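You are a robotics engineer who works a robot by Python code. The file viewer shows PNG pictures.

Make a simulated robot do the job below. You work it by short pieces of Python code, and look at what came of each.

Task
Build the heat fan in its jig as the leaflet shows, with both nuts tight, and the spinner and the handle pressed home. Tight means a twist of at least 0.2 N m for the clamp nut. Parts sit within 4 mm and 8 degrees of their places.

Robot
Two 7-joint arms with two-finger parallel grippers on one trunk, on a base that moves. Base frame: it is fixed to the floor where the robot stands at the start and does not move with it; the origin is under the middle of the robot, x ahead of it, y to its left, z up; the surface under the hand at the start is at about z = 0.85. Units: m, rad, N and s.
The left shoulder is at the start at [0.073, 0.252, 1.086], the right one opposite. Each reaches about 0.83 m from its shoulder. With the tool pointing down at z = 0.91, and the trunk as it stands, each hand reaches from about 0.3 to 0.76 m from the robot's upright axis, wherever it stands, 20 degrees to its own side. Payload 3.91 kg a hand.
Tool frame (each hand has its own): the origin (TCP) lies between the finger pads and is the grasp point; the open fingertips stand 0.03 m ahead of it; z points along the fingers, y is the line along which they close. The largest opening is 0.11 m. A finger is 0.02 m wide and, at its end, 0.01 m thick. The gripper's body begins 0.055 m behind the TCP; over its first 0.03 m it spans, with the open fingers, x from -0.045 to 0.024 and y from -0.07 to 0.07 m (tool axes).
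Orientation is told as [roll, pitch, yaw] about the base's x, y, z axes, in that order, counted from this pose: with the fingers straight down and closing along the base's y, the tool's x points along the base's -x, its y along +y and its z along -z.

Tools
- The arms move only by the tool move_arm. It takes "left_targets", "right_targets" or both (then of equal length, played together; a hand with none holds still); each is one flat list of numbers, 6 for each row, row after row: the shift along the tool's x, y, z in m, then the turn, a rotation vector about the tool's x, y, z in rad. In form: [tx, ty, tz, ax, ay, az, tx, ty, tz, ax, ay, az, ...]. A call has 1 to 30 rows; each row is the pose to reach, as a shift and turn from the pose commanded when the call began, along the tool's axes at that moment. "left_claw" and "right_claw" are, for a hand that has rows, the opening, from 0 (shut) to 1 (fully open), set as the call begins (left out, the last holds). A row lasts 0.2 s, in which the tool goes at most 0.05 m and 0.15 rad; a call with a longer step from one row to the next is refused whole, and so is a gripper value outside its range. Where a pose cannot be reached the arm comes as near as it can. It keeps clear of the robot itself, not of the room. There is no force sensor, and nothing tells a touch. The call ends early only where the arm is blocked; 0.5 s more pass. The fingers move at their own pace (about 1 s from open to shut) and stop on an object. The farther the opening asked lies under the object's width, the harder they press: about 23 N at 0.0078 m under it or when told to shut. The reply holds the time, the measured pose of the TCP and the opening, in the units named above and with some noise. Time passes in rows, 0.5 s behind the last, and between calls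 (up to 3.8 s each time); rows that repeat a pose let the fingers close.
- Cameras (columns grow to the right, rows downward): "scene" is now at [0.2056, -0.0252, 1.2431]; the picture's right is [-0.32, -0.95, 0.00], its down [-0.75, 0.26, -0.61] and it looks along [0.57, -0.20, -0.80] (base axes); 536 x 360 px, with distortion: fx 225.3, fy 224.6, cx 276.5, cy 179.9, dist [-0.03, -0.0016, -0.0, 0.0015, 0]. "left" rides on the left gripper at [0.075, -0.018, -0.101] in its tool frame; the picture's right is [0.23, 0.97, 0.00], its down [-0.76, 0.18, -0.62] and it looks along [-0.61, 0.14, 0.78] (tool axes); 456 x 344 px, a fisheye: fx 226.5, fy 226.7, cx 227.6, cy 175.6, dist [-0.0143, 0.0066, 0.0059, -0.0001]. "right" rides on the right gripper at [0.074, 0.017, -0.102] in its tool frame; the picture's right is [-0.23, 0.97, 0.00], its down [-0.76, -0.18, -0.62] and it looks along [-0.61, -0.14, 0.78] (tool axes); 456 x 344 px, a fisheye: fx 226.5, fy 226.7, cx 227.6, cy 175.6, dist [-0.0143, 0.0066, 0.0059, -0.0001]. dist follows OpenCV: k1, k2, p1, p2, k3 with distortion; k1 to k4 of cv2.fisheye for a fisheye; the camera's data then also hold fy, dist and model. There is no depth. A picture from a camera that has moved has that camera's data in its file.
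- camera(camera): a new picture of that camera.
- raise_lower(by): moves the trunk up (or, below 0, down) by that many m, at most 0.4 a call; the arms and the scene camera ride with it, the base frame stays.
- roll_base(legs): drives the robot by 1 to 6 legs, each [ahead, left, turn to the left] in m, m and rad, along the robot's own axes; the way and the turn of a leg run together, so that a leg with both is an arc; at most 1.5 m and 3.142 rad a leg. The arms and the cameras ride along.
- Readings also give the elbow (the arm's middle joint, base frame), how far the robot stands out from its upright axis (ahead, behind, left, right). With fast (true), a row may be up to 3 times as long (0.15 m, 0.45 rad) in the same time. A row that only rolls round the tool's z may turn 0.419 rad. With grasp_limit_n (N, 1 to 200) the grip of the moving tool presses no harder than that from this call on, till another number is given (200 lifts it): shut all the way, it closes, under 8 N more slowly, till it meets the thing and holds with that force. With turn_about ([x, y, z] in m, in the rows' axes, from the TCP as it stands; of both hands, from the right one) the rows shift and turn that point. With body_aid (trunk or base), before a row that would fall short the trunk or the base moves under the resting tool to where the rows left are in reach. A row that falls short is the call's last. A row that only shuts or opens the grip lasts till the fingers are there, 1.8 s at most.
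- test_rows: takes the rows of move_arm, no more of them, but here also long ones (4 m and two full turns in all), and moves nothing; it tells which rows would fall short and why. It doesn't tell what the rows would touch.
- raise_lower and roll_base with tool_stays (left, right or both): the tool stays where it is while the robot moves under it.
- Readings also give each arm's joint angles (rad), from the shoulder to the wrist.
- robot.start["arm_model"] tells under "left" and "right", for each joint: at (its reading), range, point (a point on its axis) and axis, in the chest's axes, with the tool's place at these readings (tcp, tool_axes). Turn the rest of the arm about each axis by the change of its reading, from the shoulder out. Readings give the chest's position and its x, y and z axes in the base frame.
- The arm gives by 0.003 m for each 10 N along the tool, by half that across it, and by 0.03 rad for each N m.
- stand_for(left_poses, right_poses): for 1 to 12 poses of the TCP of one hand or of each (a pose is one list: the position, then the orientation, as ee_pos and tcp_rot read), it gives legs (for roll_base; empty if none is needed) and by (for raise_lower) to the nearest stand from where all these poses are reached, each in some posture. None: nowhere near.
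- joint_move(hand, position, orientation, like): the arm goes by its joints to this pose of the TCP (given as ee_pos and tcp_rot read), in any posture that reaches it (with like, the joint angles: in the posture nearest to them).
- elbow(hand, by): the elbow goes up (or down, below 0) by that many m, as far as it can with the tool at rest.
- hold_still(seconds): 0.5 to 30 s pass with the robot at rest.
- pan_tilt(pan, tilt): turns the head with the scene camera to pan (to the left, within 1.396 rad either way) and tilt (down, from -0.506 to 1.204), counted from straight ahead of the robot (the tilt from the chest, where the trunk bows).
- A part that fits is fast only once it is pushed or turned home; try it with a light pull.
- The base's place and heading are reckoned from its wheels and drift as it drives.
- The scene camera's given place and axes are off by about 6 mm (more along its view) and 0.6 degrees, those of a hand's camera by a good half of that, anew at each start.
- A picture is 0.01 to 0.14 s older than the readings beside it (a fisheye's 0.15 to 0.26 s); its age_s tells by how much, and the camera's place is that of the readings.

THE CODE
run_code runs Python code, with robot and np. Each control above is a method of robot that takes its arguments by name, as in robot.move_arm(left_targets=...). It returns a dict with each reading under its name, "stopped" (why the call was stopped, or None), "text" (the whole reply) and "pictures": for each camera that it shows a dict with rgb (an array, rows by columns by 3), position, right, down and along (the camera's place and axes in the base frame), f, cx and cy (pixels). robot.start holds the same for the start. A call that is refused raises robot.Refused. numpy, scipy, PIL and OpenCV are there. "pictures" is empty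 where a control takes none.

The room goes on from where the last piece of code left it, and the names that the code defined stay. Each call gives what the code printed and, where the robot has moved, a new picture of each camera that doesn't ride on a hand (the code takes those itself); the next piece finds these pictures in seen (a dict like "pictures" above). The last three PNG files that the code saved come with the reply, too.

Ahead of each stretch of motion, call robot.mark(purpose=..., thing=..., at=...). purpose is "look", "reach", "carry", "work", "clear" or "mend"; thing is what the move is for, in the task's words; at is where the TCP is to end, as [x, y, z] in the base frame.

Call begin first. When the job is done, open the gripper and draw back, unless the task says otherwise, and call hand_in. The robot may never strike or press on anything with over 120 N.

Request:
begin()

```text
The code runs in /workdir/runs/start0.
time_s: 0.0
left_ee_pos: [0.4823, 0.1253, 1.1247]
left_tcp_rot: [0.0, 0.0, 0.001]
left_opening: 0.11
left_joint angles: [2.372, 0.468, -1.227, 1.614, 1.854, -2.011, 1.253]
left_elbow: [0.3675, 0.3766, 1.1789]
right_ee_pos: [0.3931, -0.1773, 1.1714]
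right_tcp_rot: [0.001, 0.0, 0.001]
right_opening: 0.1096
right_joint angles: [2.562, 0.682, -1.244, 1.871, -1.002, 2.011, -1.761]
right_elbow: [0.3183, -0.4431, 1.2149]
trunk travel left (down, up): [-0.35, 0.164]
robot x, y, heading: [-0.002, 0.0023, 0.002]
stands out: [0.53, 0.306, 0.452, 0.512]
chest position: [0.0559, 0.0007, 1.0964]
chest axes: [[0.8595, 0.0, -0.5112], [0.0, 1.0, 0.0], [0.5112, 0.0, 0.8595]]
head pan, tilt: [-0.328, 0.92]
at 0 s; pictures: scene
```

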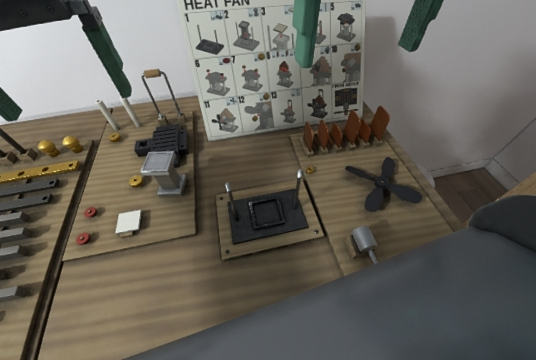

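```python
import numpy as np, cv2
from PIL import Image
print({k:(v if k!='pictures' else None) for k,v in robot.start.items()})
P={}
for c in ['scene','left','right']:
    r=robot.camera(camera=c)
    p=r['pictures'][c]
    P[c]=p
    print(c,{k:v for k,v in p.items() if k!='rgb'})
    im=Image.fromarray(p['rgb'])
    im.resize((im.width*3,im.height*3),Image.LANCZOS).save(c+'.png')
```

```text
{'stopped': None, 'text': 'time_s: 0.0\nleft_ee_pos: [0.4823, 0.1253, 1.1247]\nleft_tcp_rot: [0.0, 0.0, 0.001]\nleft_opening: 0.11\nleft_joint angles: [2.372, 0.468, -1.227, 1.614, 1.854, -2.011, 1.253]\nleft_elbow: [0.3675, 0.3766, 1.1789]\nright_ee_pos: [0.3931, -0.1773, 1.1714]\nright_tcp_rot: [0.001, 0.0, 0.001]\nright_opening: 0.1096\nright_joint angles: [2.562, 0.682, -1.244, 1.871, -1.002, 2.011, -1.761]\nright_elbow: [0.3183, -0.4431, 1.2149]\ntrunk travel left (down, up): [-0.35, 0.164]\nrobot x, y, heading: [-0.002, 0.0023, 0.002]\nstands out: [0.53, 0.306, 0.452, 0.512]\nchest position: [0.0559, 0.0007, 1.0964]\nchest axes: [[0.8595, 0.0, -0.5112], [0.0, 1.0, 0.0], [0.5112, 0.0, 0.8595]]\nhead pan, tilt: [-0.328, 0.92]', 'time_s': 0.0, 'left_ee_pos': [0.4823, 0.1253, 1.1247], 'left_tcp_rot': [0.0, 0.0, 0.001], 'left_opening': 0.11, 'left_joint angles': [2.372, 0.468, -1.227, 1.614, 1.854, -2.011, 1.253], 'left_elbow': [0.3675, 0.3766, 1.1789], 'right_ee_pos': [0.3931, -0.1773, 1.1714], 'right_tcp_rot': [0.001, 0.0, 0.001], 'right_opening': 0.1096, 'right_joint angles': [2.562, 0.682, -1.244, 1.871, -1.002, 2.011, -1.761], 'right_elbow': [0.3183, -0.4431, 1.2149], 'trunk travel left (down, up)': [-0.35, 0.164], 'robot x, y, heading': [-0.002, 0.0023, 0.002], 'stands out': [0.53, 0.306, 0.452, 0.512], 'chest position': [0.0559, 0.0007, 1.0964], 'chest axes': [[0.8595, 0.0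, -0.5112], [0.0, 1.0, 0.0], [0.5112, 0.0, 0.8595]], 'head pan, tilt': [-0.328, 0.92], 'pictures': None, 'arm_model': {'left': {'at': [2.3726, 0.4681, -1.22732, 1.61443, 1.85406, -2.0101, 1.25367], 'range': [[-1.15192, 2.96706], [-0.40143, 2.56563], [-2.56563, 2.56563], [0.03491, 2.51327], [-2.86234, 2.86234], [-2.00713, 2.00713], [-3.00197, 3.00197]], 'point': [[0.02, 0.182, 0.0], [0.02, 0.252, 0.0], [0.082, 0.297, 0.064], [0.2282, 0.3769, 0.2296], [0.2494, 0.3049, 0.2998], [0.2549, 0.1254, 0.4065], [0.283, 0.1254, 0.3592]], 'axis': [[0.0, -1.0, 0.0], [-0.7186, 0.0, 0.6955], [-0.6207, -0.4511, -0.6413], [0.7823, -0.3005, -0.5457], [-0.0263, 0.8592, -0.5109], [-0.8162, -0.3135, -0.4853], [-0.5112, 0.0005, 0.8595]], 'slides': [False, False, False, False, False, False, False], 'tcp': [0.352, 0.1253, 0.2432], 'tool_axes': [[-0.8595, -0.0017, -0.5112], [-0.0012, 1.0, -0.0013], [0.5112, -0.0005, -0.8595]]}, 'right': {'at': [2.56197, 0.68225, -1.24442, 1.87099, -1.00164, 2.00992, -1.76174], 'range': [[-1.15192, 2.96706], [-0.40143, 2.56563], [-2.56563, 2.56563], [0.03491, 2.51327], [-2.86234, 2.86234], [-2.00713, 2.00713], [-3.00197, 3.00197]], 'point': [[0.02, -0.182, 0.0], [0.02, -0.252, 0.0], [0.0625, -0.3149, 0.0648], [0.1633, -0.4398, 0.2364], [0.1692, -0.364, 0.3055], [0.1546, -0.1783, 0.4001], [0.1828, -0.1783, 0.3529]], 'axis': [[0.0, -1.0, 0.0], [0.8366, 0.0, -0.5478], [0.4252, -0.6305, 0.6494], [-0.9032, -0.2488, 0.3498], [-0.0694, 0.8888, 0.453], [-0.8436, 0.1901, -0.5022], [0.5114, -0.0005, -0.8593]], 'slides': [False, False, False, False, False, False, False], 'tcp': [0.2518, -0.1784, 0.2369], 'tool_axes': [[-0.8593, 0.0002, -0.5114], [0.0004, 1.0, -0.0003], [0.5114, -0.0005, -0.8593]]}}}
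scene {'position': array([ 0.2056, -0.0252,  1.2431]), 'right': array([-0.3231, -0.9464,  0.    ]), 'down': array([-0.7532,  0.2571, -0.6054]), 'along': array([ 0.5729, -0.1956, -0.7959]), 'f': 225.3, 'cx': 276.5, 'cy': 179.9, 'fy': 224.6, 'dist': array([-0.03  , -0.0016, -0.    ,  0.0015,  0.    ]), 'model': 'radial', 'age_s': 0.029}
left {'position': array([0.4075, 0.1066, 1.2274]), 'right': array([-0.2299,  0.9733, -0.0013]), 'down': array([0.7608, 0.1805, 0.6233]), 'along': array([ 0.6069,  0.1423, -0.7819]), 'f': 226.5, 'cx': 227.6, 'cy': 175.6, 'fy': 226.7, 'dist': array([-0.0143,  0.0066,  0.0059, -0.0001]), 'model': 'fisheye', 'age_s': 0.228}
right {'position': array([ 0.3181, -0.1611,  1.2731]), 'right': array([ 0.2256,  0.9742, -0.001 ]), 'down': array([ 0.7614, -0.1756,  0.6241]), 'along': array([ 0.6078, -0.1416, -0.7813]), 'f': 226.5, 'cx': 227.6, 'cy': 175.6, 'fy': 226.7, 'dist': array([-0.0143,  0.0066,  0.0059, -0.0001]), 'model': 'fisheye', 'age_s': 0.177}
at 0 s; pictures: scene.png, left.png, right.png
```

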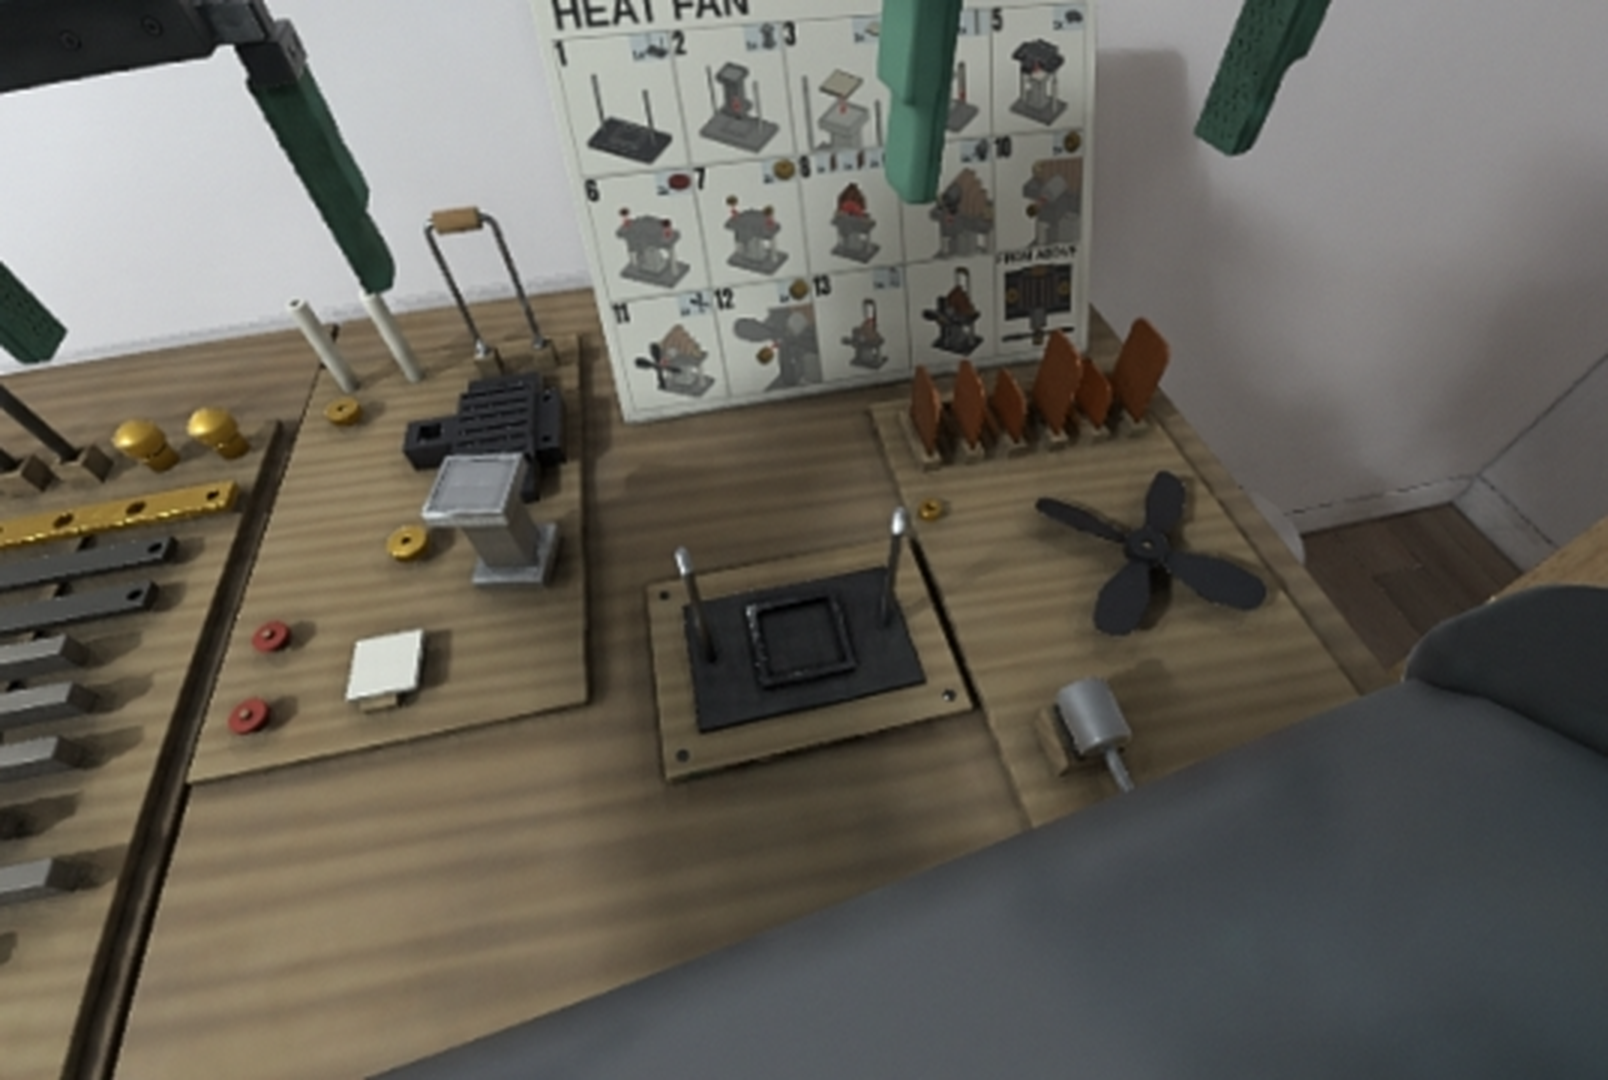

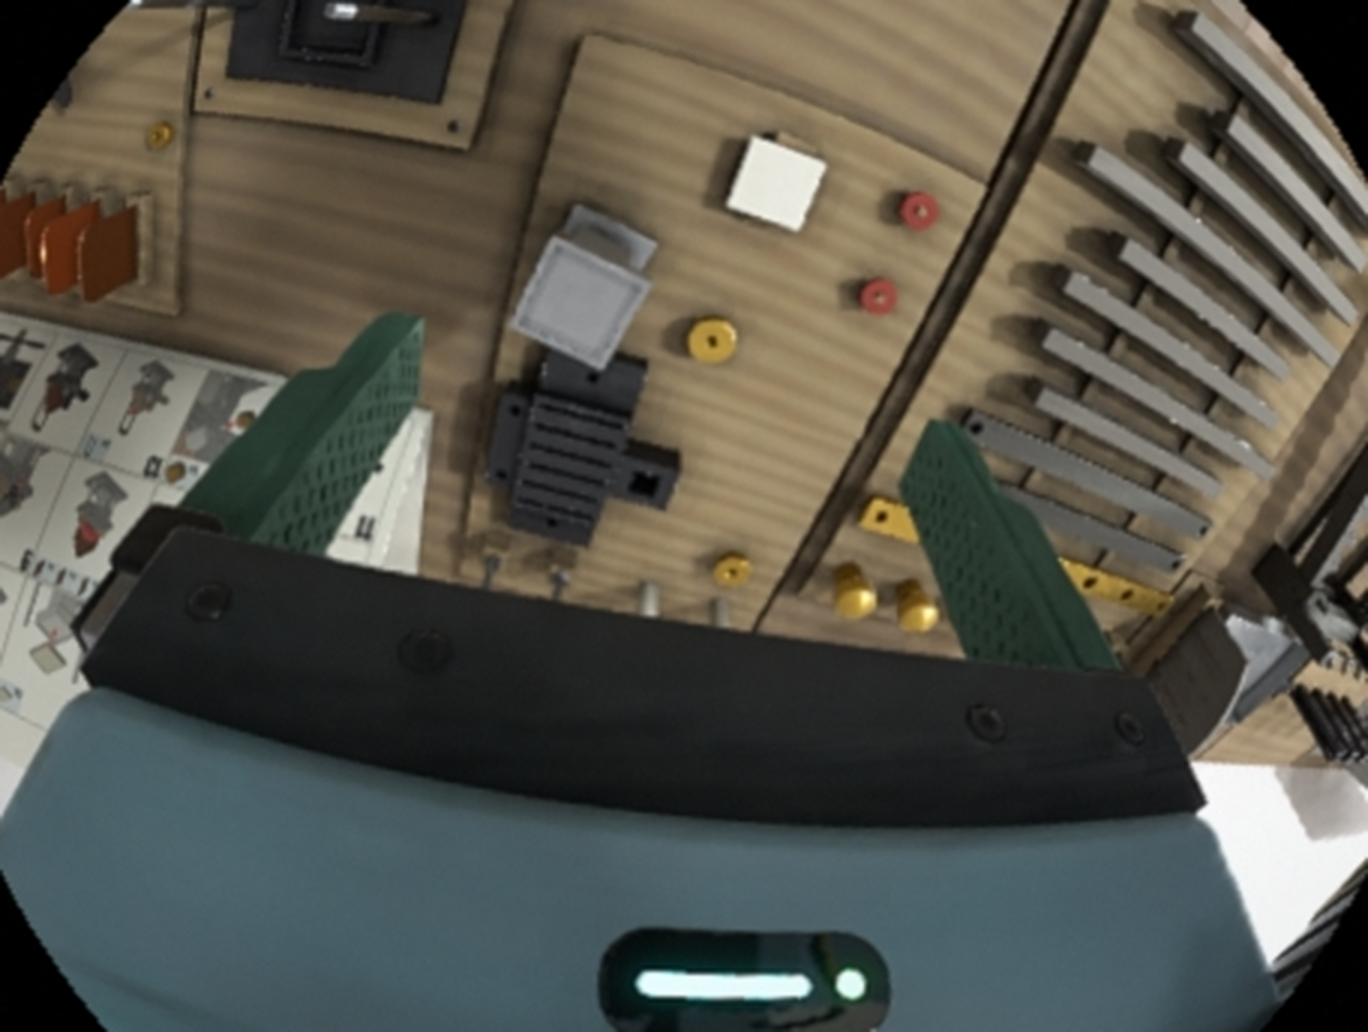

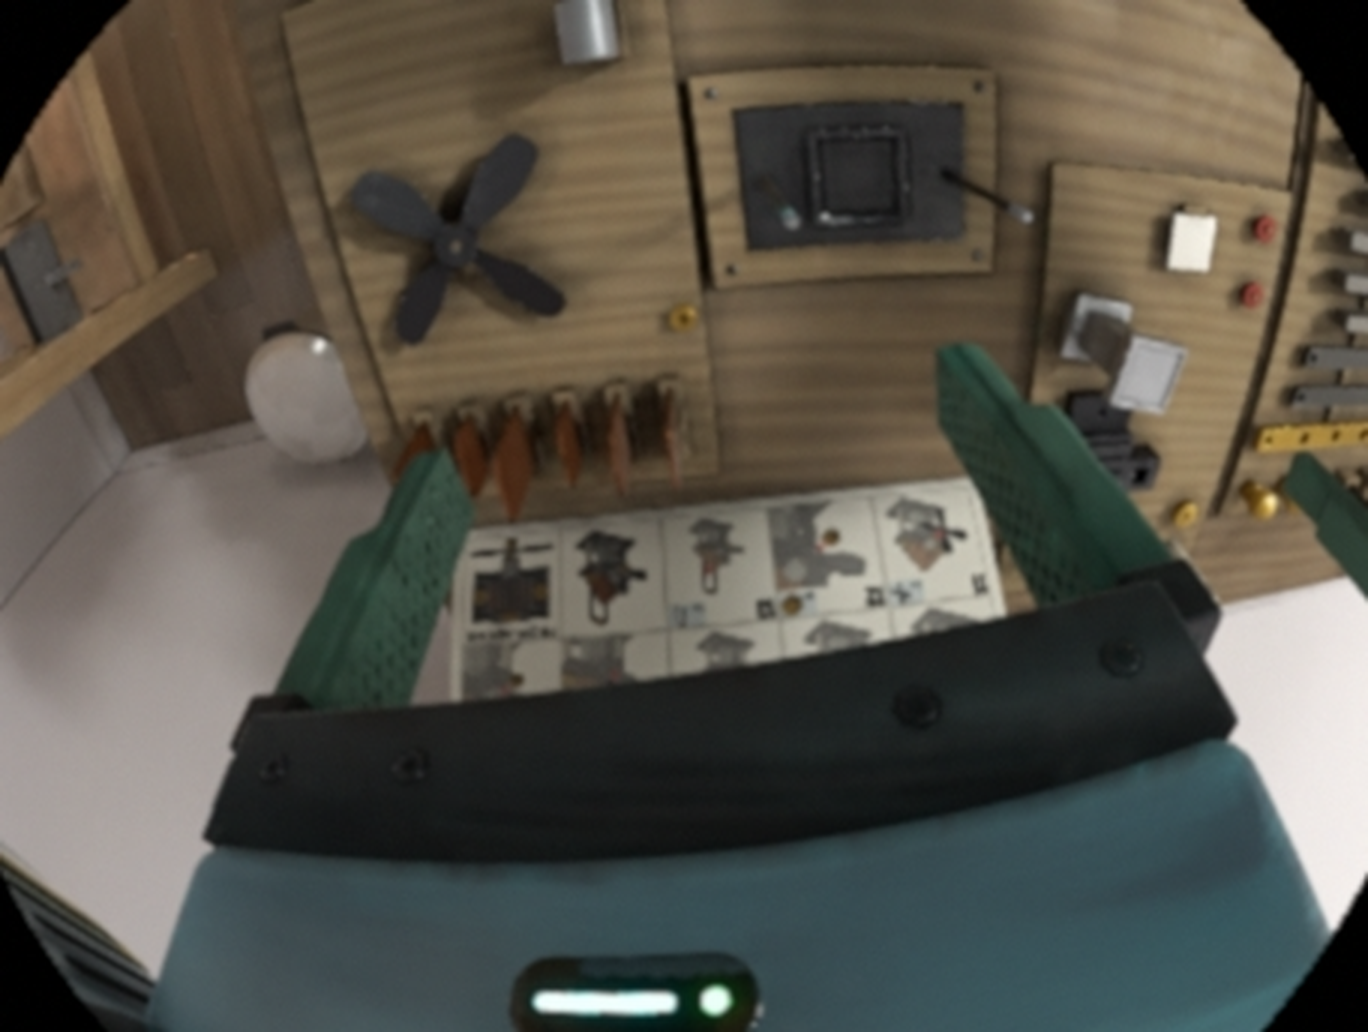

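```python
def grab(c,n=1):
    ps=[robot.camera(camera=c)['pictures'][c] for i in range(n)]
    p=dict(ps[-1])
    p['rgb']=np.mean([q['rgb'].astype(np.float32) for q in ps],0)
    for k in ['position','right','down','along']:
        p[k]=np.mean([q[k] for q in ps],0)
    return p
def crop(p,x0,y0,x1,y1,s,name,gain=1.0,gamma=1.0,grid=False):
    a=p['rgb'] if isinstance(p,dict) else p
    a=np.clip(a.astype(np.float32)*gain/255,0,1)**gamma*255
    a=a[y0:y1,x0:x1]
    b=cv2.resize(a,None,fx=s,fy=s,interpolation=cv2.INTER_CUBIC)
    b=np.clip(b,0,255).astype(np.uint8).copy()
    if grid:
        for x in range((x0//grid+1)*grid,x1,grid):
            X=int((x-x0+0.5)*s); cv2.line(b,(X,0),(X,8),(255,255,0),1); cv2.putText(b,str(x),(X-12,20),0,0.4,(255,255,0),1)
        for y in range((y0//grid+1)*grid,y1,grid):
            Y=int((y-y0+0.5)*s); cv2.line(b,(0,Y),(8,Y),(255,255,0),1); cv2.putText(b,str(y),(10,Y+4),0,0.4,(255,255,0),1)
    Image.fromarray(b).save(name)
S0=grab('scene',8)
crop(S0,175,0,375,145,8,'a.png')
```

```text
at 0 s; pictures: a.png
```

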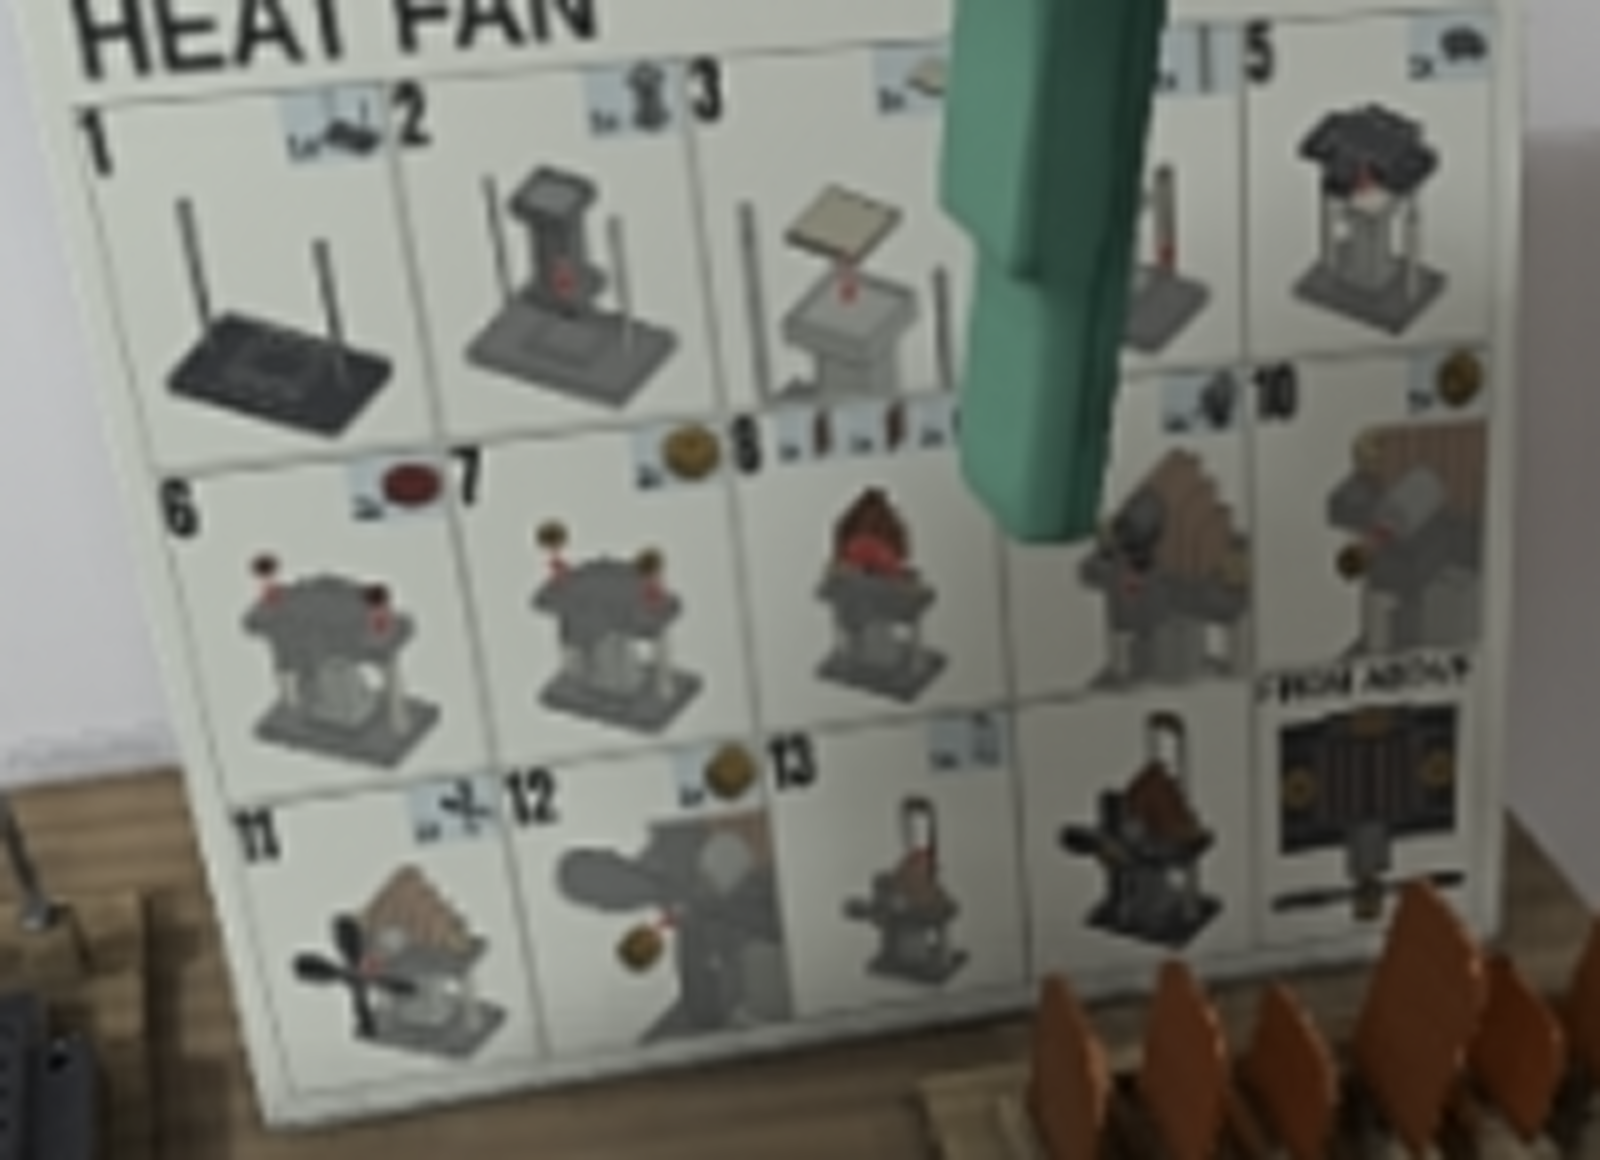

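```python
from scipy.spatial.transform import Rotation as Rot
from scipy.optimize import least_squares
np.set_printoptions(precision=4,suppress=True,linewidth=160)
R0=np.diag([-1.,1.,-1.])
def rpy2R(r): return Rot.from_euler('xyz',r).as_matrix()@R0
def R2rpy(R): return Rot.from_matrix(R@R0.T).as_euler('xyz')
def camR(p):
    M=np.array([p['right'],p['down'],p['along']]).T
    u,s,vt=np.linalg.svd(M); return u@vt
def proj(p,X):
    X=np.atleast_2d(np.array(X,float)); c=(X-p['position'])@camR(p)
    d=p['dist']
    if p['model']=='fisheye':
        r=np.hypot(c[:,0],c[:,1]); th=np.arctan2(r,c[:,2])
        td=th*(1+d[0]*th**2+d[1]*th**4+d[2]*th**6+d[3]*th**8)
        s=td/np.maximum(r,1e-12)
        return np.stack([p['cx']+p['f']*c[:,0]*s,p['cy']+p['fy']*c[:,1]*s],1)
    x=c[:,0]/c[:,2]; y=c[:,1]/c[:,2]; r2=x*x+y*y
    k=1+d[0]*r2+d[1]*r2**2+d[4]*r2**3
    xd=x*k+2*d[2]*x*y+d[3]*(r2+2*x*x); yd=y*k+d[2]*(r2+2*y*y)+2*d[3]*x*y
    return np.stack([p['cx']+p['f']*xd,p['cy']+p['fy']*yd],1)
def ray(p,uv):
    u,v=uv; xd=(u-p['cx'])/p['f']; yd=(v-p['cy'])/p['fy']; d=p['dist']
    if p['model']=='fisheye':
        td=np.hypot(xd,yd); th=td
        for i in range(20): th=td/(1+d[0]*th**2+d[1]*th**4+d[2]*th**6+d[3]*th**8)
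        c=np.array([np.sin(th)*xd/max(td,1e-12),np.sin(th)*yd/max(td,1e-12),np.cos(th)])
    else:
        x,y=xd,yd
        for i in range(30):
            r2=x*x+y*y; k=1+d[0]*r2+d[1]*r2**2+d[4]*r2**3
            x,y=(xd-2*d[2]*x*y-d[3]*(r2+2*x*x))/k,(yd-d[2]*(r2+2*y*y)-2*d[3]*x*y)/k
        c=np.array([x,y,1.]); c/=np.linalg.norm(c)
    return camR(p)@c
def onz(p,uv,z):
    d=ray(p,uv); return p['position']+d*(z-p['position'][2])/d[2]
def tri(*obs):
    A=np.zeros((3,3)); b=np.zeros(3)
    for p,uv in obs:
        d=ray(p,uv); M=np.eye(3)-np.outer(d,d); A+=M; b+=M@p['position']
    X=np.linalg.solve(A,b)
    return X,[float(np.round(np.linalg.norm(proj(p,X)[0]-uv),1)) for p,uv in obs]
L0=grab('left',8); Rr0=grab('right',8)
t3=lambda x,y:np.array([(x+.5)/3-.5,(y+.5)/3-.5])
pts={'jig screw FL':[(S0,t3(664,596)),(L0,t3(453,126)),(Rr0,t3(977,256))],
'jig screw FR':[(L0,t3(209,94)),(Rr0,t3(731,269))],
'jig screw NL':[(S0,t3(683,756)),(Rr0,t3(979,87))],
'jig screw NR':[(S0,t3(949,695)),(Rr0,t3(711,94))],
'studL top':[(S0,t3(681,551)),(L0,t3(330,10)),(Rr0,t3(1029,215))],
'studR top':[(S0,t3(900,512)),(Rr0,t3(793,222))],
'washer near':[(S0,t3(246,714)),(L0,t3(921,211)),(Rr0,t3(1268,229))],
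'washer far':[(S0,t3(269,634)),(L0,t3(879,297)),(Rr0,t3(1255,294))],
'nut1':[(S0,t3(406,541)),(L0,t3(712,341))],
'nut2':[(S0,t3(342,409)),(L0,t3(732,571)),(Rr0,t3(1188,514))],
'collar':[(S0,t3(931,508)),(L0,t3(159,135)),(Rr0,t3(683,318))],
'module':[(S0,t3(386,664)),(L0,t3(776,183)),(Rr0,t3(1192,241))],
'col top':[(S0,t3(477,485)),(L0,t3(583,302)),(Rr0,t3(1150,374))],
'prop':[(S0,t3(1148,544)),(Rr0,t3(455,246))],
'socket':[(S0,t3(430,432)),(L0,t3(646,482)),(Rr0,t3(1140,468))],
}
for k,v in pts.items(): print(k,*tri(*v))
crop(S0,60,55,210,265,6,'a.png',gamma=0.8,grid=10)
crop(L0,140,30,330,215,6,'b.png',gamma=0.7,grid=10)
crop(S0,280,95,450,275,6,'c.png',gamma=0.7,grid=10)
```

```text
jig screw FL [ 0.4561 -0.0028  0.8792] [2.3, 1.6, 2.0]
jig screw FR [ 0.4411 -0.1608  0.8731] [0.3, 0.3]
jig screw NL [0.3515 0.0076 0.8773] [2.0, 1.9]
jig screw NR [ 0.3373 -0.147   0.8758] [2.5, 2.6]
studL top [ 0.4001 -0.021   0.9916] [2.1, 1.7, 1.9]
studR top [ 0.3932 -0.1285  0.9863] [2.3, 2.7]
washer near [0.4436 0.2343 0.8947] [1.6, 1.8, 1.3]
washer far [0.4949 0.2292 0.8946] [1.7, 1.7, 1.3]
nut1 [0.538  0.1506 0.9023] [0.8, 0.9]
nut2 [0.6997 0.2068 0.892 ] [1.8, 1.4, 0.9]
collar [ 0.4646 -0.1917  0.884 ] [2.4, 1.0, 2.3]
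module [0.4527 0.1605 0.892 ] [1.9, 1.8, 1.5]
col top [0.514  0.0846 0.954 ] [1.8, 2.9, 1.0]
prop [ 0.3827 -0.3071  0.8969] [3.0, 2.9]
socket [0.6355 0.135  0.8995] [2.8, 1.4, 2.1]
at 0 s; pictures: a.png, b.png, c.png
```

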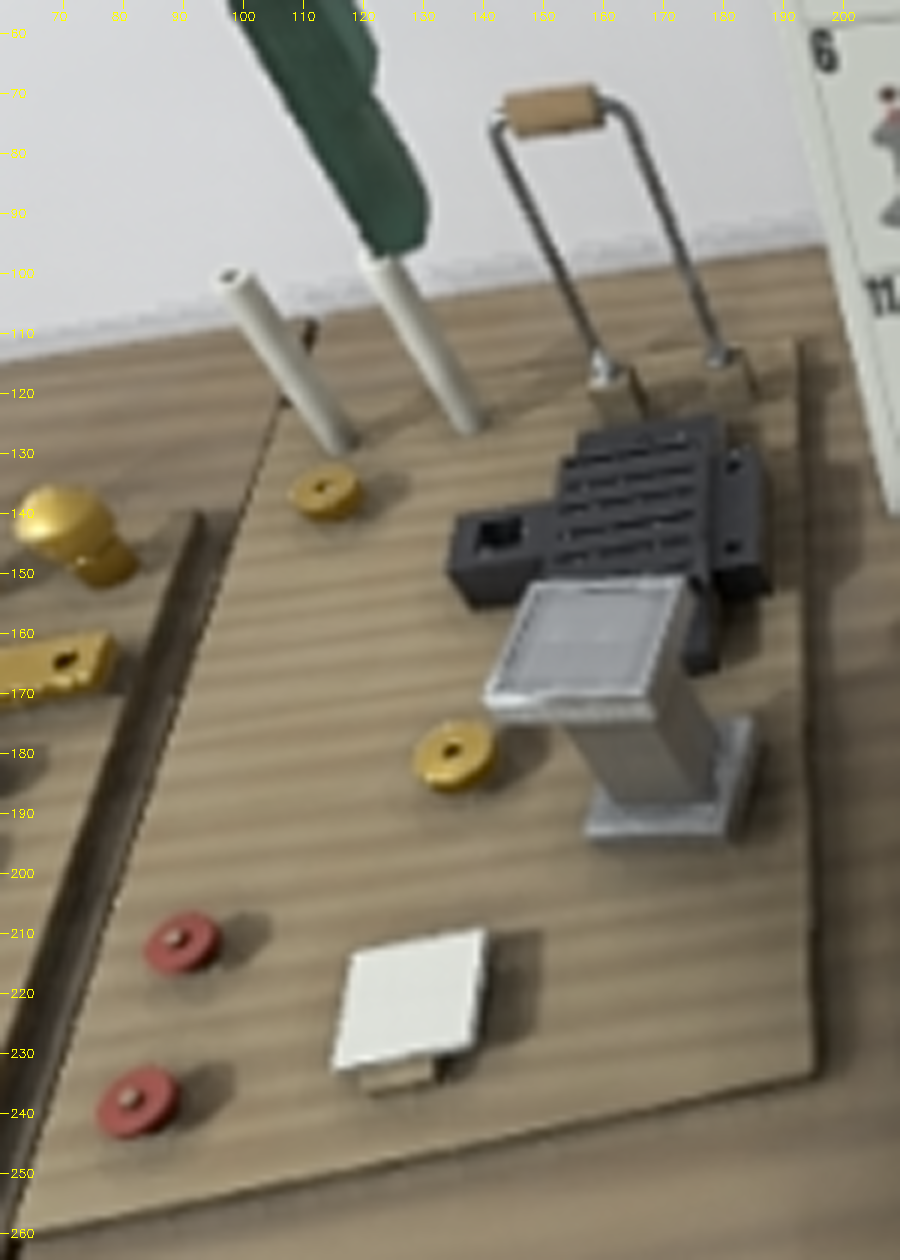

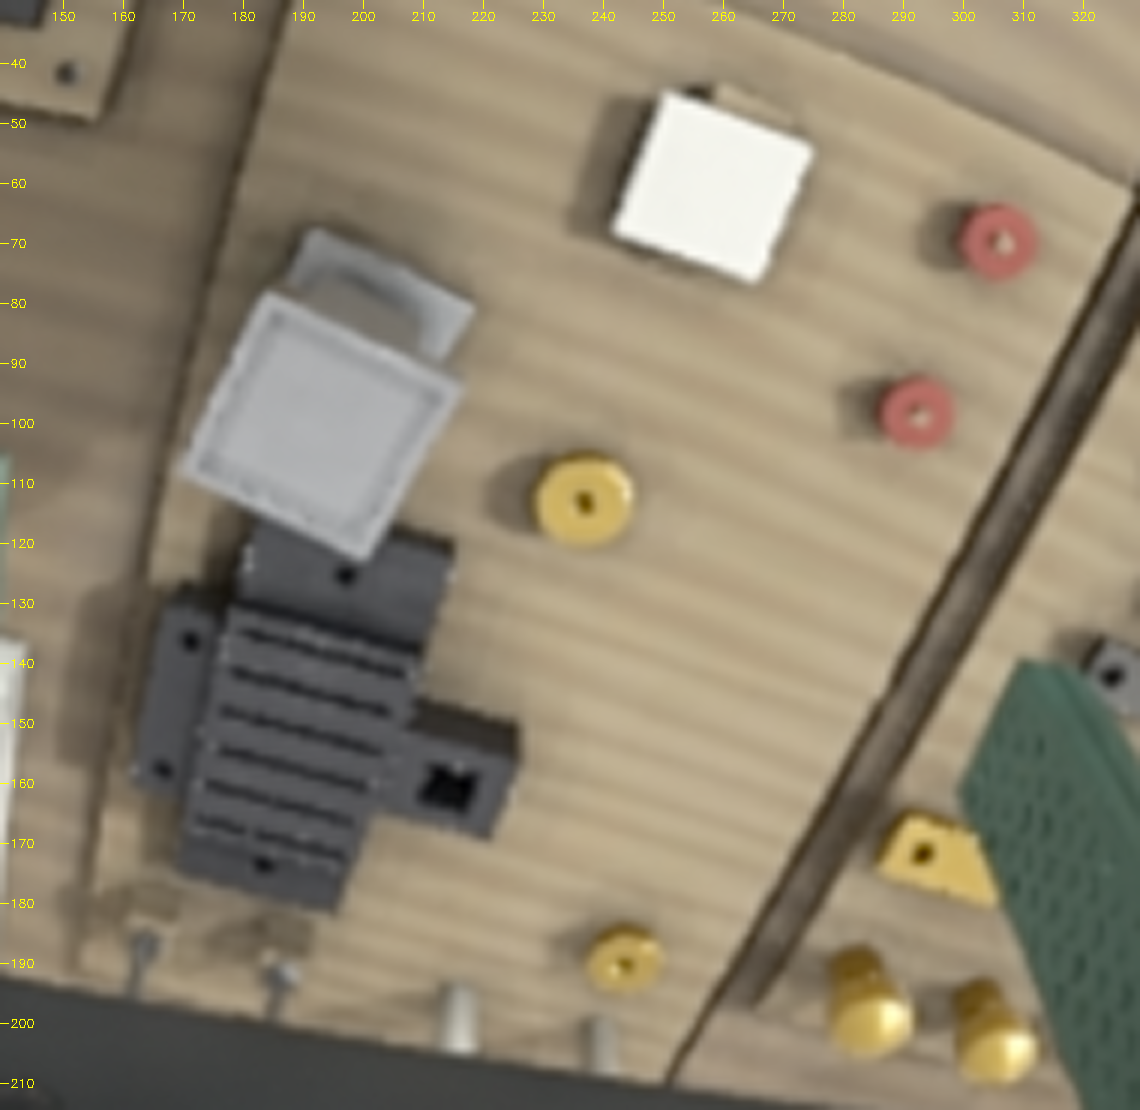

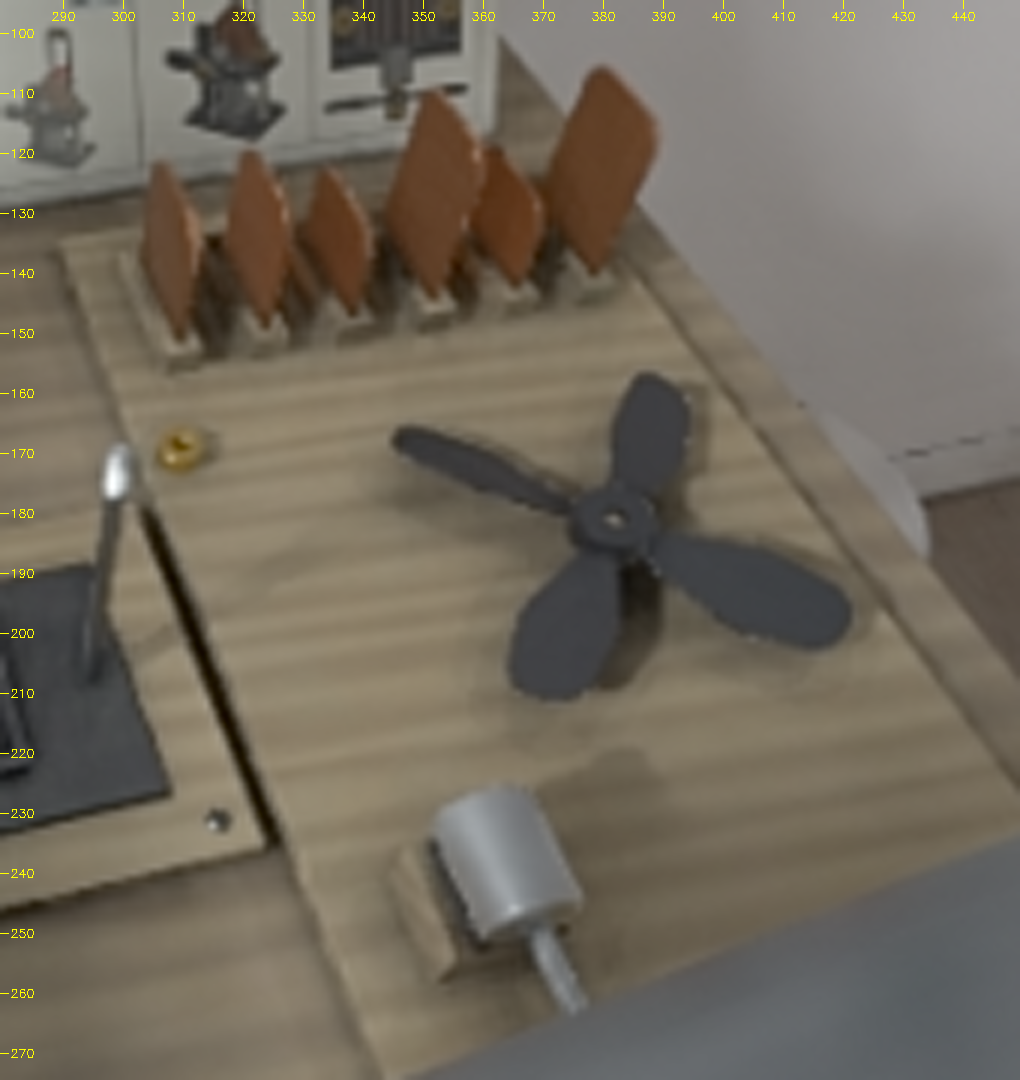

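```python
r=robot.camera(camera='left'); print(r.keys()); print(r['text'])
rs=[robot.camera(camera='left') for i in range(6)]
print(np.array([q['pictures']['left']['position'] for q in rs]))
print(np.array([q['pictures']['left']['along'] for q in rs]))
print('leaf BL',tri((S0,t3(627,421)),(Rr0,t3(972,479)),(L0,t3(432,409))))
t8=lambda x,y:np.array([175+(x+.5)/8-.5,(y+.5)/8-.5])
print('n11',tri((S0,t8(255,835)),(Rr0,t3(980,583)),(L0,t3(365,527))))
print('n12',tri((S0,t8(530,795)),(Rr0,t3(876,597)),(L0,t3(153,466))))
print('n13',tri((S0,t8(793,760)),(Rr0,t3(766,609))))
print('n6',tri((S0,t8(180,505)),(L0,t3(28,563))))
tA=lambda x,y:np.array([60+(x+.5)/6-.5,55+(y+.5)/6-.5])
for k,uv in {'sleeve1 foot':tA(338,442),'sleeve2 foot':tA(466,425),'handle foot1':tA(620,410),'handle foot2':tA(733,390)}.items(): print(k,onz(S0,uv,0.875))
import inspect
print([m for m in dir(robot) if not m.startswith('_')])
```

```text
dict_keys(['stopped', 'text', 'taken', 'pictures'])
taken
[[0.4075 0.1066 1.2274]
 [0.4075 0.1066 1.2274]
 [0.4075 0.1066 1.2274]
 [0.4075 0.1066 1.2274]
 [0.4075 0.1066 1.2274]
 [0.4075 0.1066 1.2274]]
[[ 0.6069  0.1423 -0.7819]
 [ 0.6069  0.1423 -0.7819]
 [ 0.6069  0.1423 -0.7819]
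 [ 0.6069  0.1423 -0.7819]
 [ 0.6069  0.1423 -0.7819]
 [ 0.6069  0.1423 -0.7819]]
leaf BL (array([ 0.6339, -0.0043,  0.871 ]), [2.5, 1.9, 2.5])
n11 (array([ 0.6728, -0.0218,  0.9435]), [2.2, 1.5, 1.2])
n12 (array([ 0.5985, -0.1036,  1.002 ]), [10.9, 6.5, 7.0])
n13 (array([ 0.6689, -0.1795,  0.9367]), [1.7, 1.9])
n6 (array([ 0.5095, -0.0272,  1.1304]), [17.6, 24.7])
sleeve1 foot [0.7602 0.2188 0.875 ]
sleeve2 foot [0.753  0.1661 0.875 ]
handle foot1 [0.7407 0.1021 0.875 ]
handle foot2 [0.7382 0.0544 0.875 ]
['Refused', 'start']
at 0 s; pictures: none, as the robot has not moved
```

```python
crop(Rr0,70,0,260,180,7,'a.png',gamma=0.75,grid=10)
for k,uv in {'trayR near right':t3(284,12),'trayR far left':t3(716,472),'top of pic':t3(500,0),'top of pic2':t3(665,0)}.items(): print(k,onz(Rr0,uv,0.873))
for uv in [t3(1035,825),t3(1360,695)]: print(onz(S0,uv,0.873))
```

```text
trayR near right [ 0.1958 -0.3761  0.873 ]
trayR far left [ 0.5852 -0.1999  0.873 ]
top of pic [ 0.247  -0.2483  0.873 ]
top of pic2 [ 0.2742 -0.1617  0.873 ]
[ 0.2599 -0.1568  0.873 ]
[ 0.2606 -0.3768  0.873 ]
at 0 s; pictures: a.png
```

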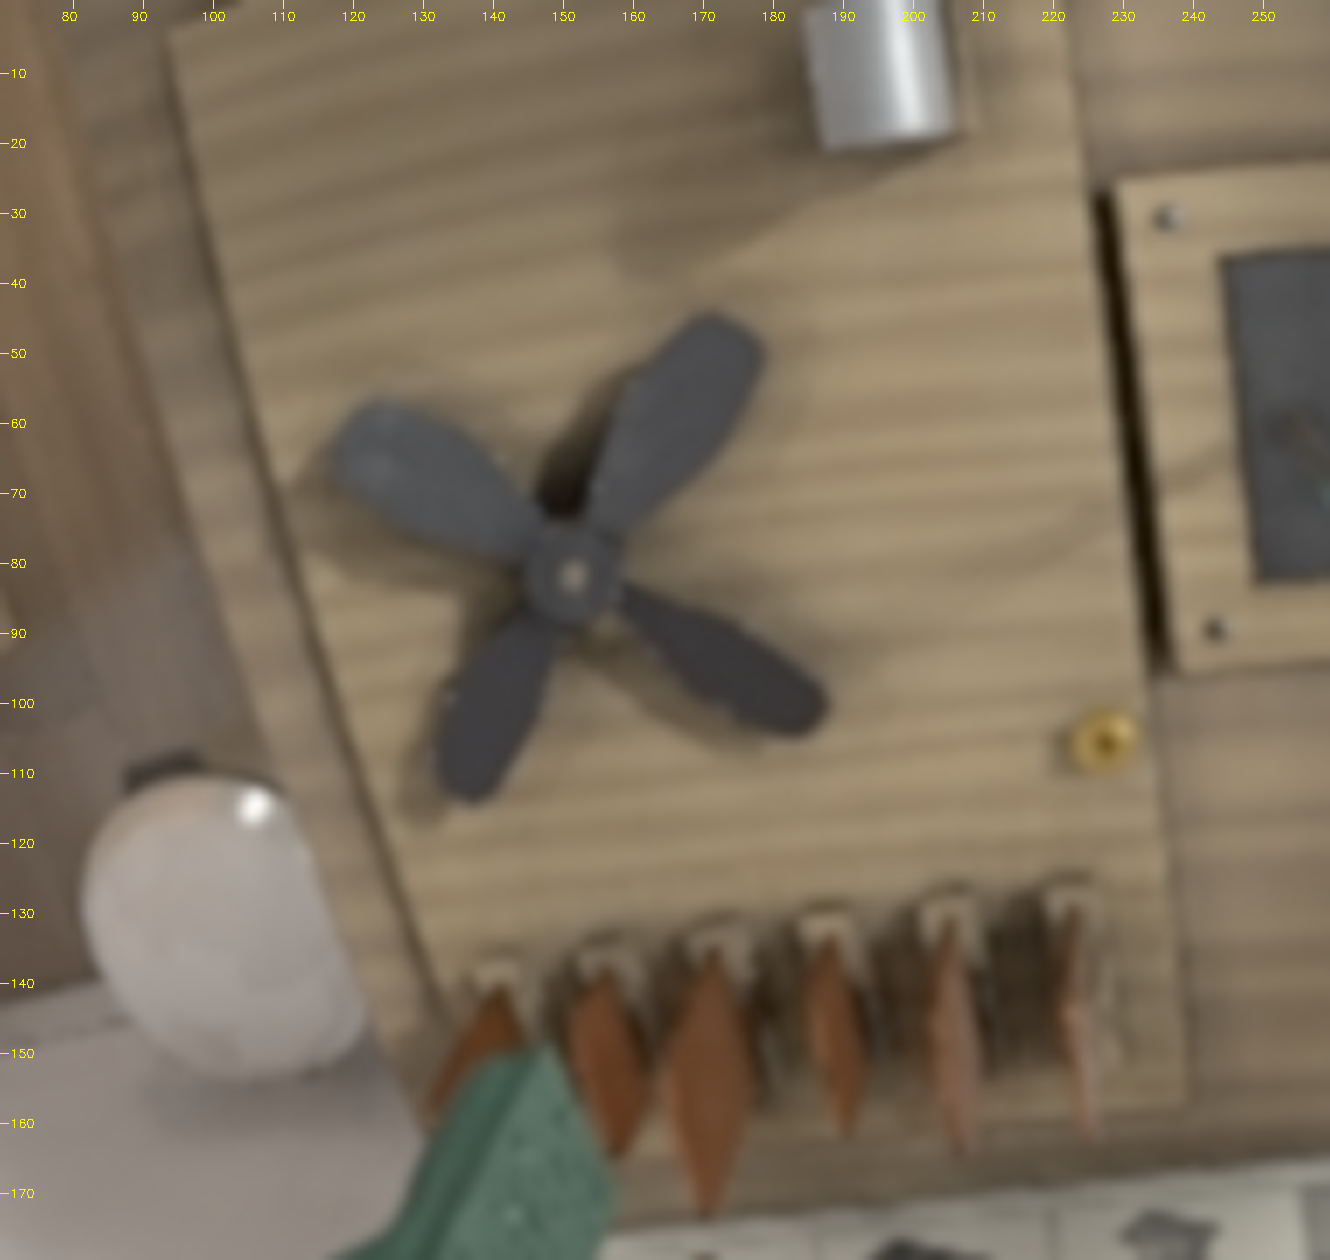

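```python
CMD={h:(np.array(robot.start[h+'_ee_pos']),rpy2R(robot.start[h+'_tcp_rot'])) for h in ['left','right']}
LAST={'r':robot.start}
def meas(h): r=LAST['r']; return np.array(r[h+'_ee_pos']),rpy2R(r[h+'_tcp_rot'])
def rv(R): return Rot.from_matrix(R).as_rotvec()
def Rv(v): return Rot.from_rotvec(v).as_matrix()
def path(start,wps):
    # wps: (pos,R[,step m[,step rad]]) -> list of absolute poses, one a row
    out=[]; p0,Ra=start
    for w in wps:
        p1=np.array(w[0],float); Rb=w[1] if w[1] is not None else Ra
        st=w[2] if len(w)>2 else 0.04; sa=w[3] if len(w)>3 else 0.13
        d=rv(Ra.T@Rb)
        n=max(1,int(np.ceil(max(np.linalg.norm(p1-p0)/st,np.linalg.norm(d)/sa)-1e-6)))
        for i in range(1,n+1): out.append((p0+(p1-p0)*i/n,Ra@Rv(d*i/n)))
        p0,Ra=p1,Rb
    return out
def rows(start,poses):
    p0,Ra=start; o=[]
    for p,R in poses: o+=list(Ra.T@(p-p0))+list(rv(Ra.T@R))
    return [float(x) for x in o]
def show(h):
    r=LAST['r']; p,R=meas(h); pc,Rc=CMD[h]
    print(h,'t',r['time_s'],'pos',p,'err mm',np.round((p-pc)*1e3,1),'rot err',np.round(rv(R@Rc.T),4),'open',r[h+'_opening'],'q',r[h+'_joint angles'],'STOP '+str(r['stopped']) if r['stopped'] else '')
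def play(L=None,Rr=None,lc=None,rc=None,quiet=False,**kw):
    ps={'left':L,'right':Rr}; n=max(len(v) for v in ps.values() if v)
    for h in ps:
        if ps[h]: ps[h]=list(ps[h])+[ps[h][-1]]*(n-len(ps[h]))
    for i in range(0,n,30):
        a=dict(kw)
        for h,c in (('left',lc),('right',rc)):
            if ps[h]:
                a[h+'_targets']=rows(CMD[h],ps[h][i:i+30])
                if c is not None: a[h+'_claw']=float(c)
        r=robot.move_arm(**a); LAST['r']=r
        for h in ps:
            if ps[h]: CMD[h]=ps[h][i:i+30][-1]
        if r['stopped']:
            print('STOPPED',r['text']); break
    if not quiet:
        for h in ps:
            if ps[h]: show(h)
    return r
def go(h,wps,w=None,**kw):
    ps=path(CMD[h],wps); c=None if w is None else w/0.11
    return play(L=ps,lc=c,**kw) if h=='left' else play(Rr=ps,rc=c,**kw)
def test(h,wps):
    ps=[(np.array(w[0],float),w[1]) for w in wps]
    r=robot.test_rows(**{h+'_targets':rows(CMD[h],ps)}); print(r['text']); return r
IM={}
def snap(c,name,n=6):
    robot.camera(camera=c)
    p=grab(c,n); p['cam']=c
    if c!='scene': p['tcp']=meas(c); p['open']=LAST['r'][c+'_opening']
    IM[name]=p; return p
for nm,p,c in (('S0',S0,'scene'),('L0',L0,'left'),('R0',Rr0,'right')):
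    p['cam']=c
    if c!='scene': p['tcp']=meas(c); p['open']=0.11
    IM[nm]=p
E=lambda r,p,y: rpy2R(np.radians([r,p,y]))
tgt=([0.625,-0.17,1.085],E(0,-47,0)@Rv([0,0,-0.12]))
test('right',[tgt])
test('left',[([0.755,0.215,0.94],E(0,0,0))])
test('left',[([0.74,0.078,1.0],E(0,0,90))])
test('left',[([0.514,0.085,0.94],E(0,0,0)),([0.397,-0.075,0.96],E(0,0,0)),([0.397,-0.075,1.06],E(0,0,0))])
```

```text
every row is in reach
left hand would fall short: row 1 (row 1: the arm is stretched; short by 0.059 m and 0.0 rad; no clear posture reaches the last pose from here; it does with the base 0.1 m ahead and 0.0 to the left; it does with the tool turned by [0.0, -0.524, 0.0] rad about the base axes; with body_aid the robot looks for a place from which the rows are in reach)
left hand would fall short: row 1 (row 1: the arm is stretched; short by 0.067 m and 0.349 rad; no clear posture reaches the last pose from here; it does with the base 0.2 m ahead and 0.0 to the left; with body_aid the robot looks for a place from which the rows are in reach)
left hand would fall short: row 2, 3 (row 2: the arm would meet the other arm; short by 0.005 m and 0.0 rad; the last pose is in reach with the trunk moved by -0.05 m; with body_aid the robot looks for a place from which the rows are in reach)
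at 0 s; pictures: scene
```

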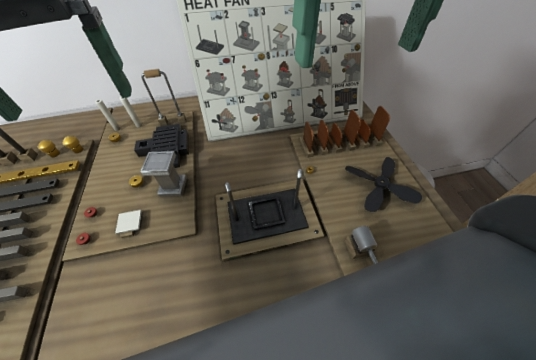

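```python
robot.mark(purpose='look',thing='leaflet',at=tgt[0])
go('right',[tgt])
p=snap('right','R1',10)
im=p['rgb'][::-1,::-1]
crop(im,0,100,456,344,4,'a.png')
S1=snap('scene','S1',8)
```

```text
right t 1.9 pos [ 0.626  -0.1708  1.0865] err mm [ 1.  -0.8  1.5] rot err [-0.001   0.0045  0.0028] open 0.1096 q [2.391, 0.679, -1.548, 1.817, -2.053, 1.375, -2.082]
at 2 s; pictures: scene, a.png
```

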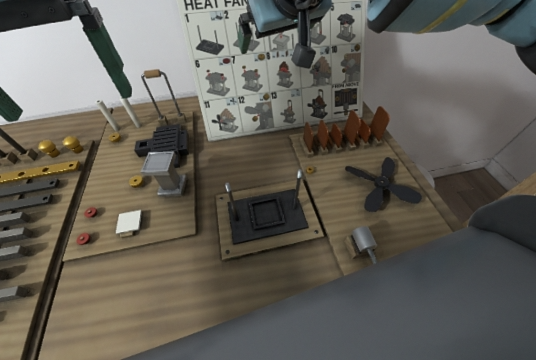

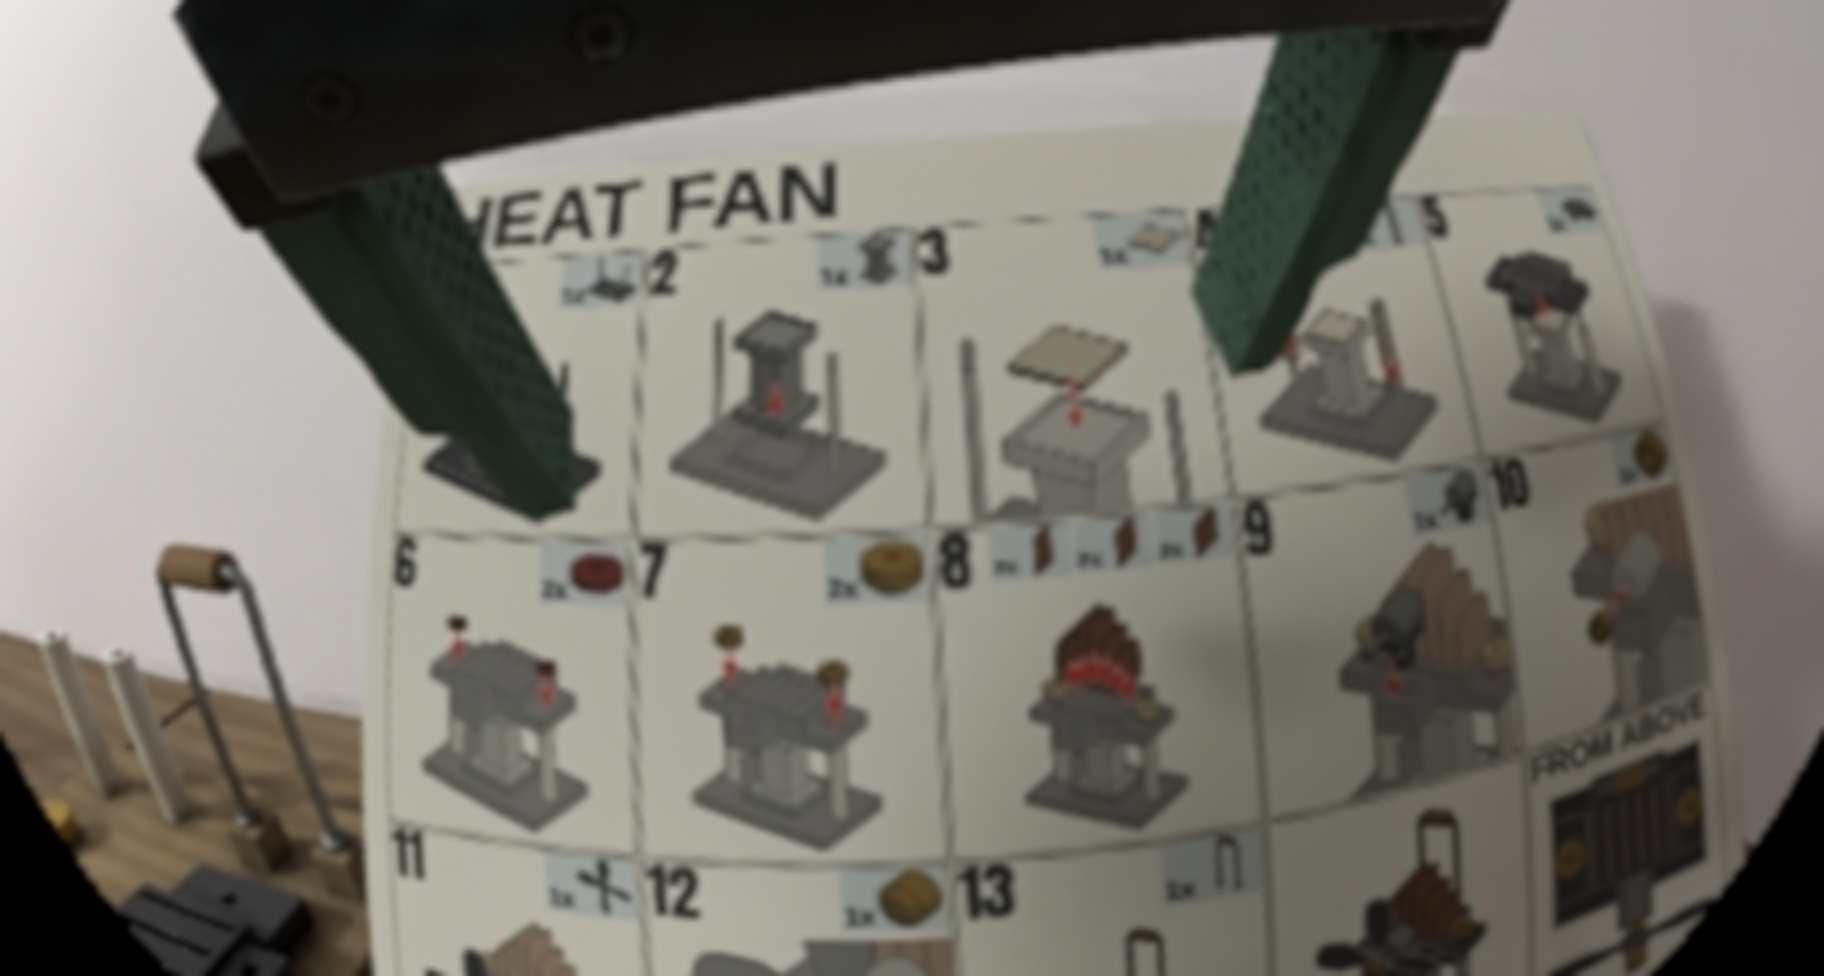

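```python
def sharpen(a,sig=1.0,it=12):
    a=a.astype(np.float32)+1; e=a.copy()
    for i in range(it):
        b=cv2.GaussianBlur(e,(0,0),sig); e=e*cv2.GaussianBlur(a/np.maximum(b,1e-3),(0,0),sig)
    return e-1
# undo my crop: full rotated picture
im=sharpen(IM['R1']['rgb'])[::-1,::-1]
crop(im,225,205,440,344,7,'a.png',gain=1.3)
im2=sharpen(S1['rgb'],0.7,8)
crop(im2,195,45,370,145,9,'b.png',gain=1.2)
```

```text
at 2 s; pictures: a.png, b.png
```

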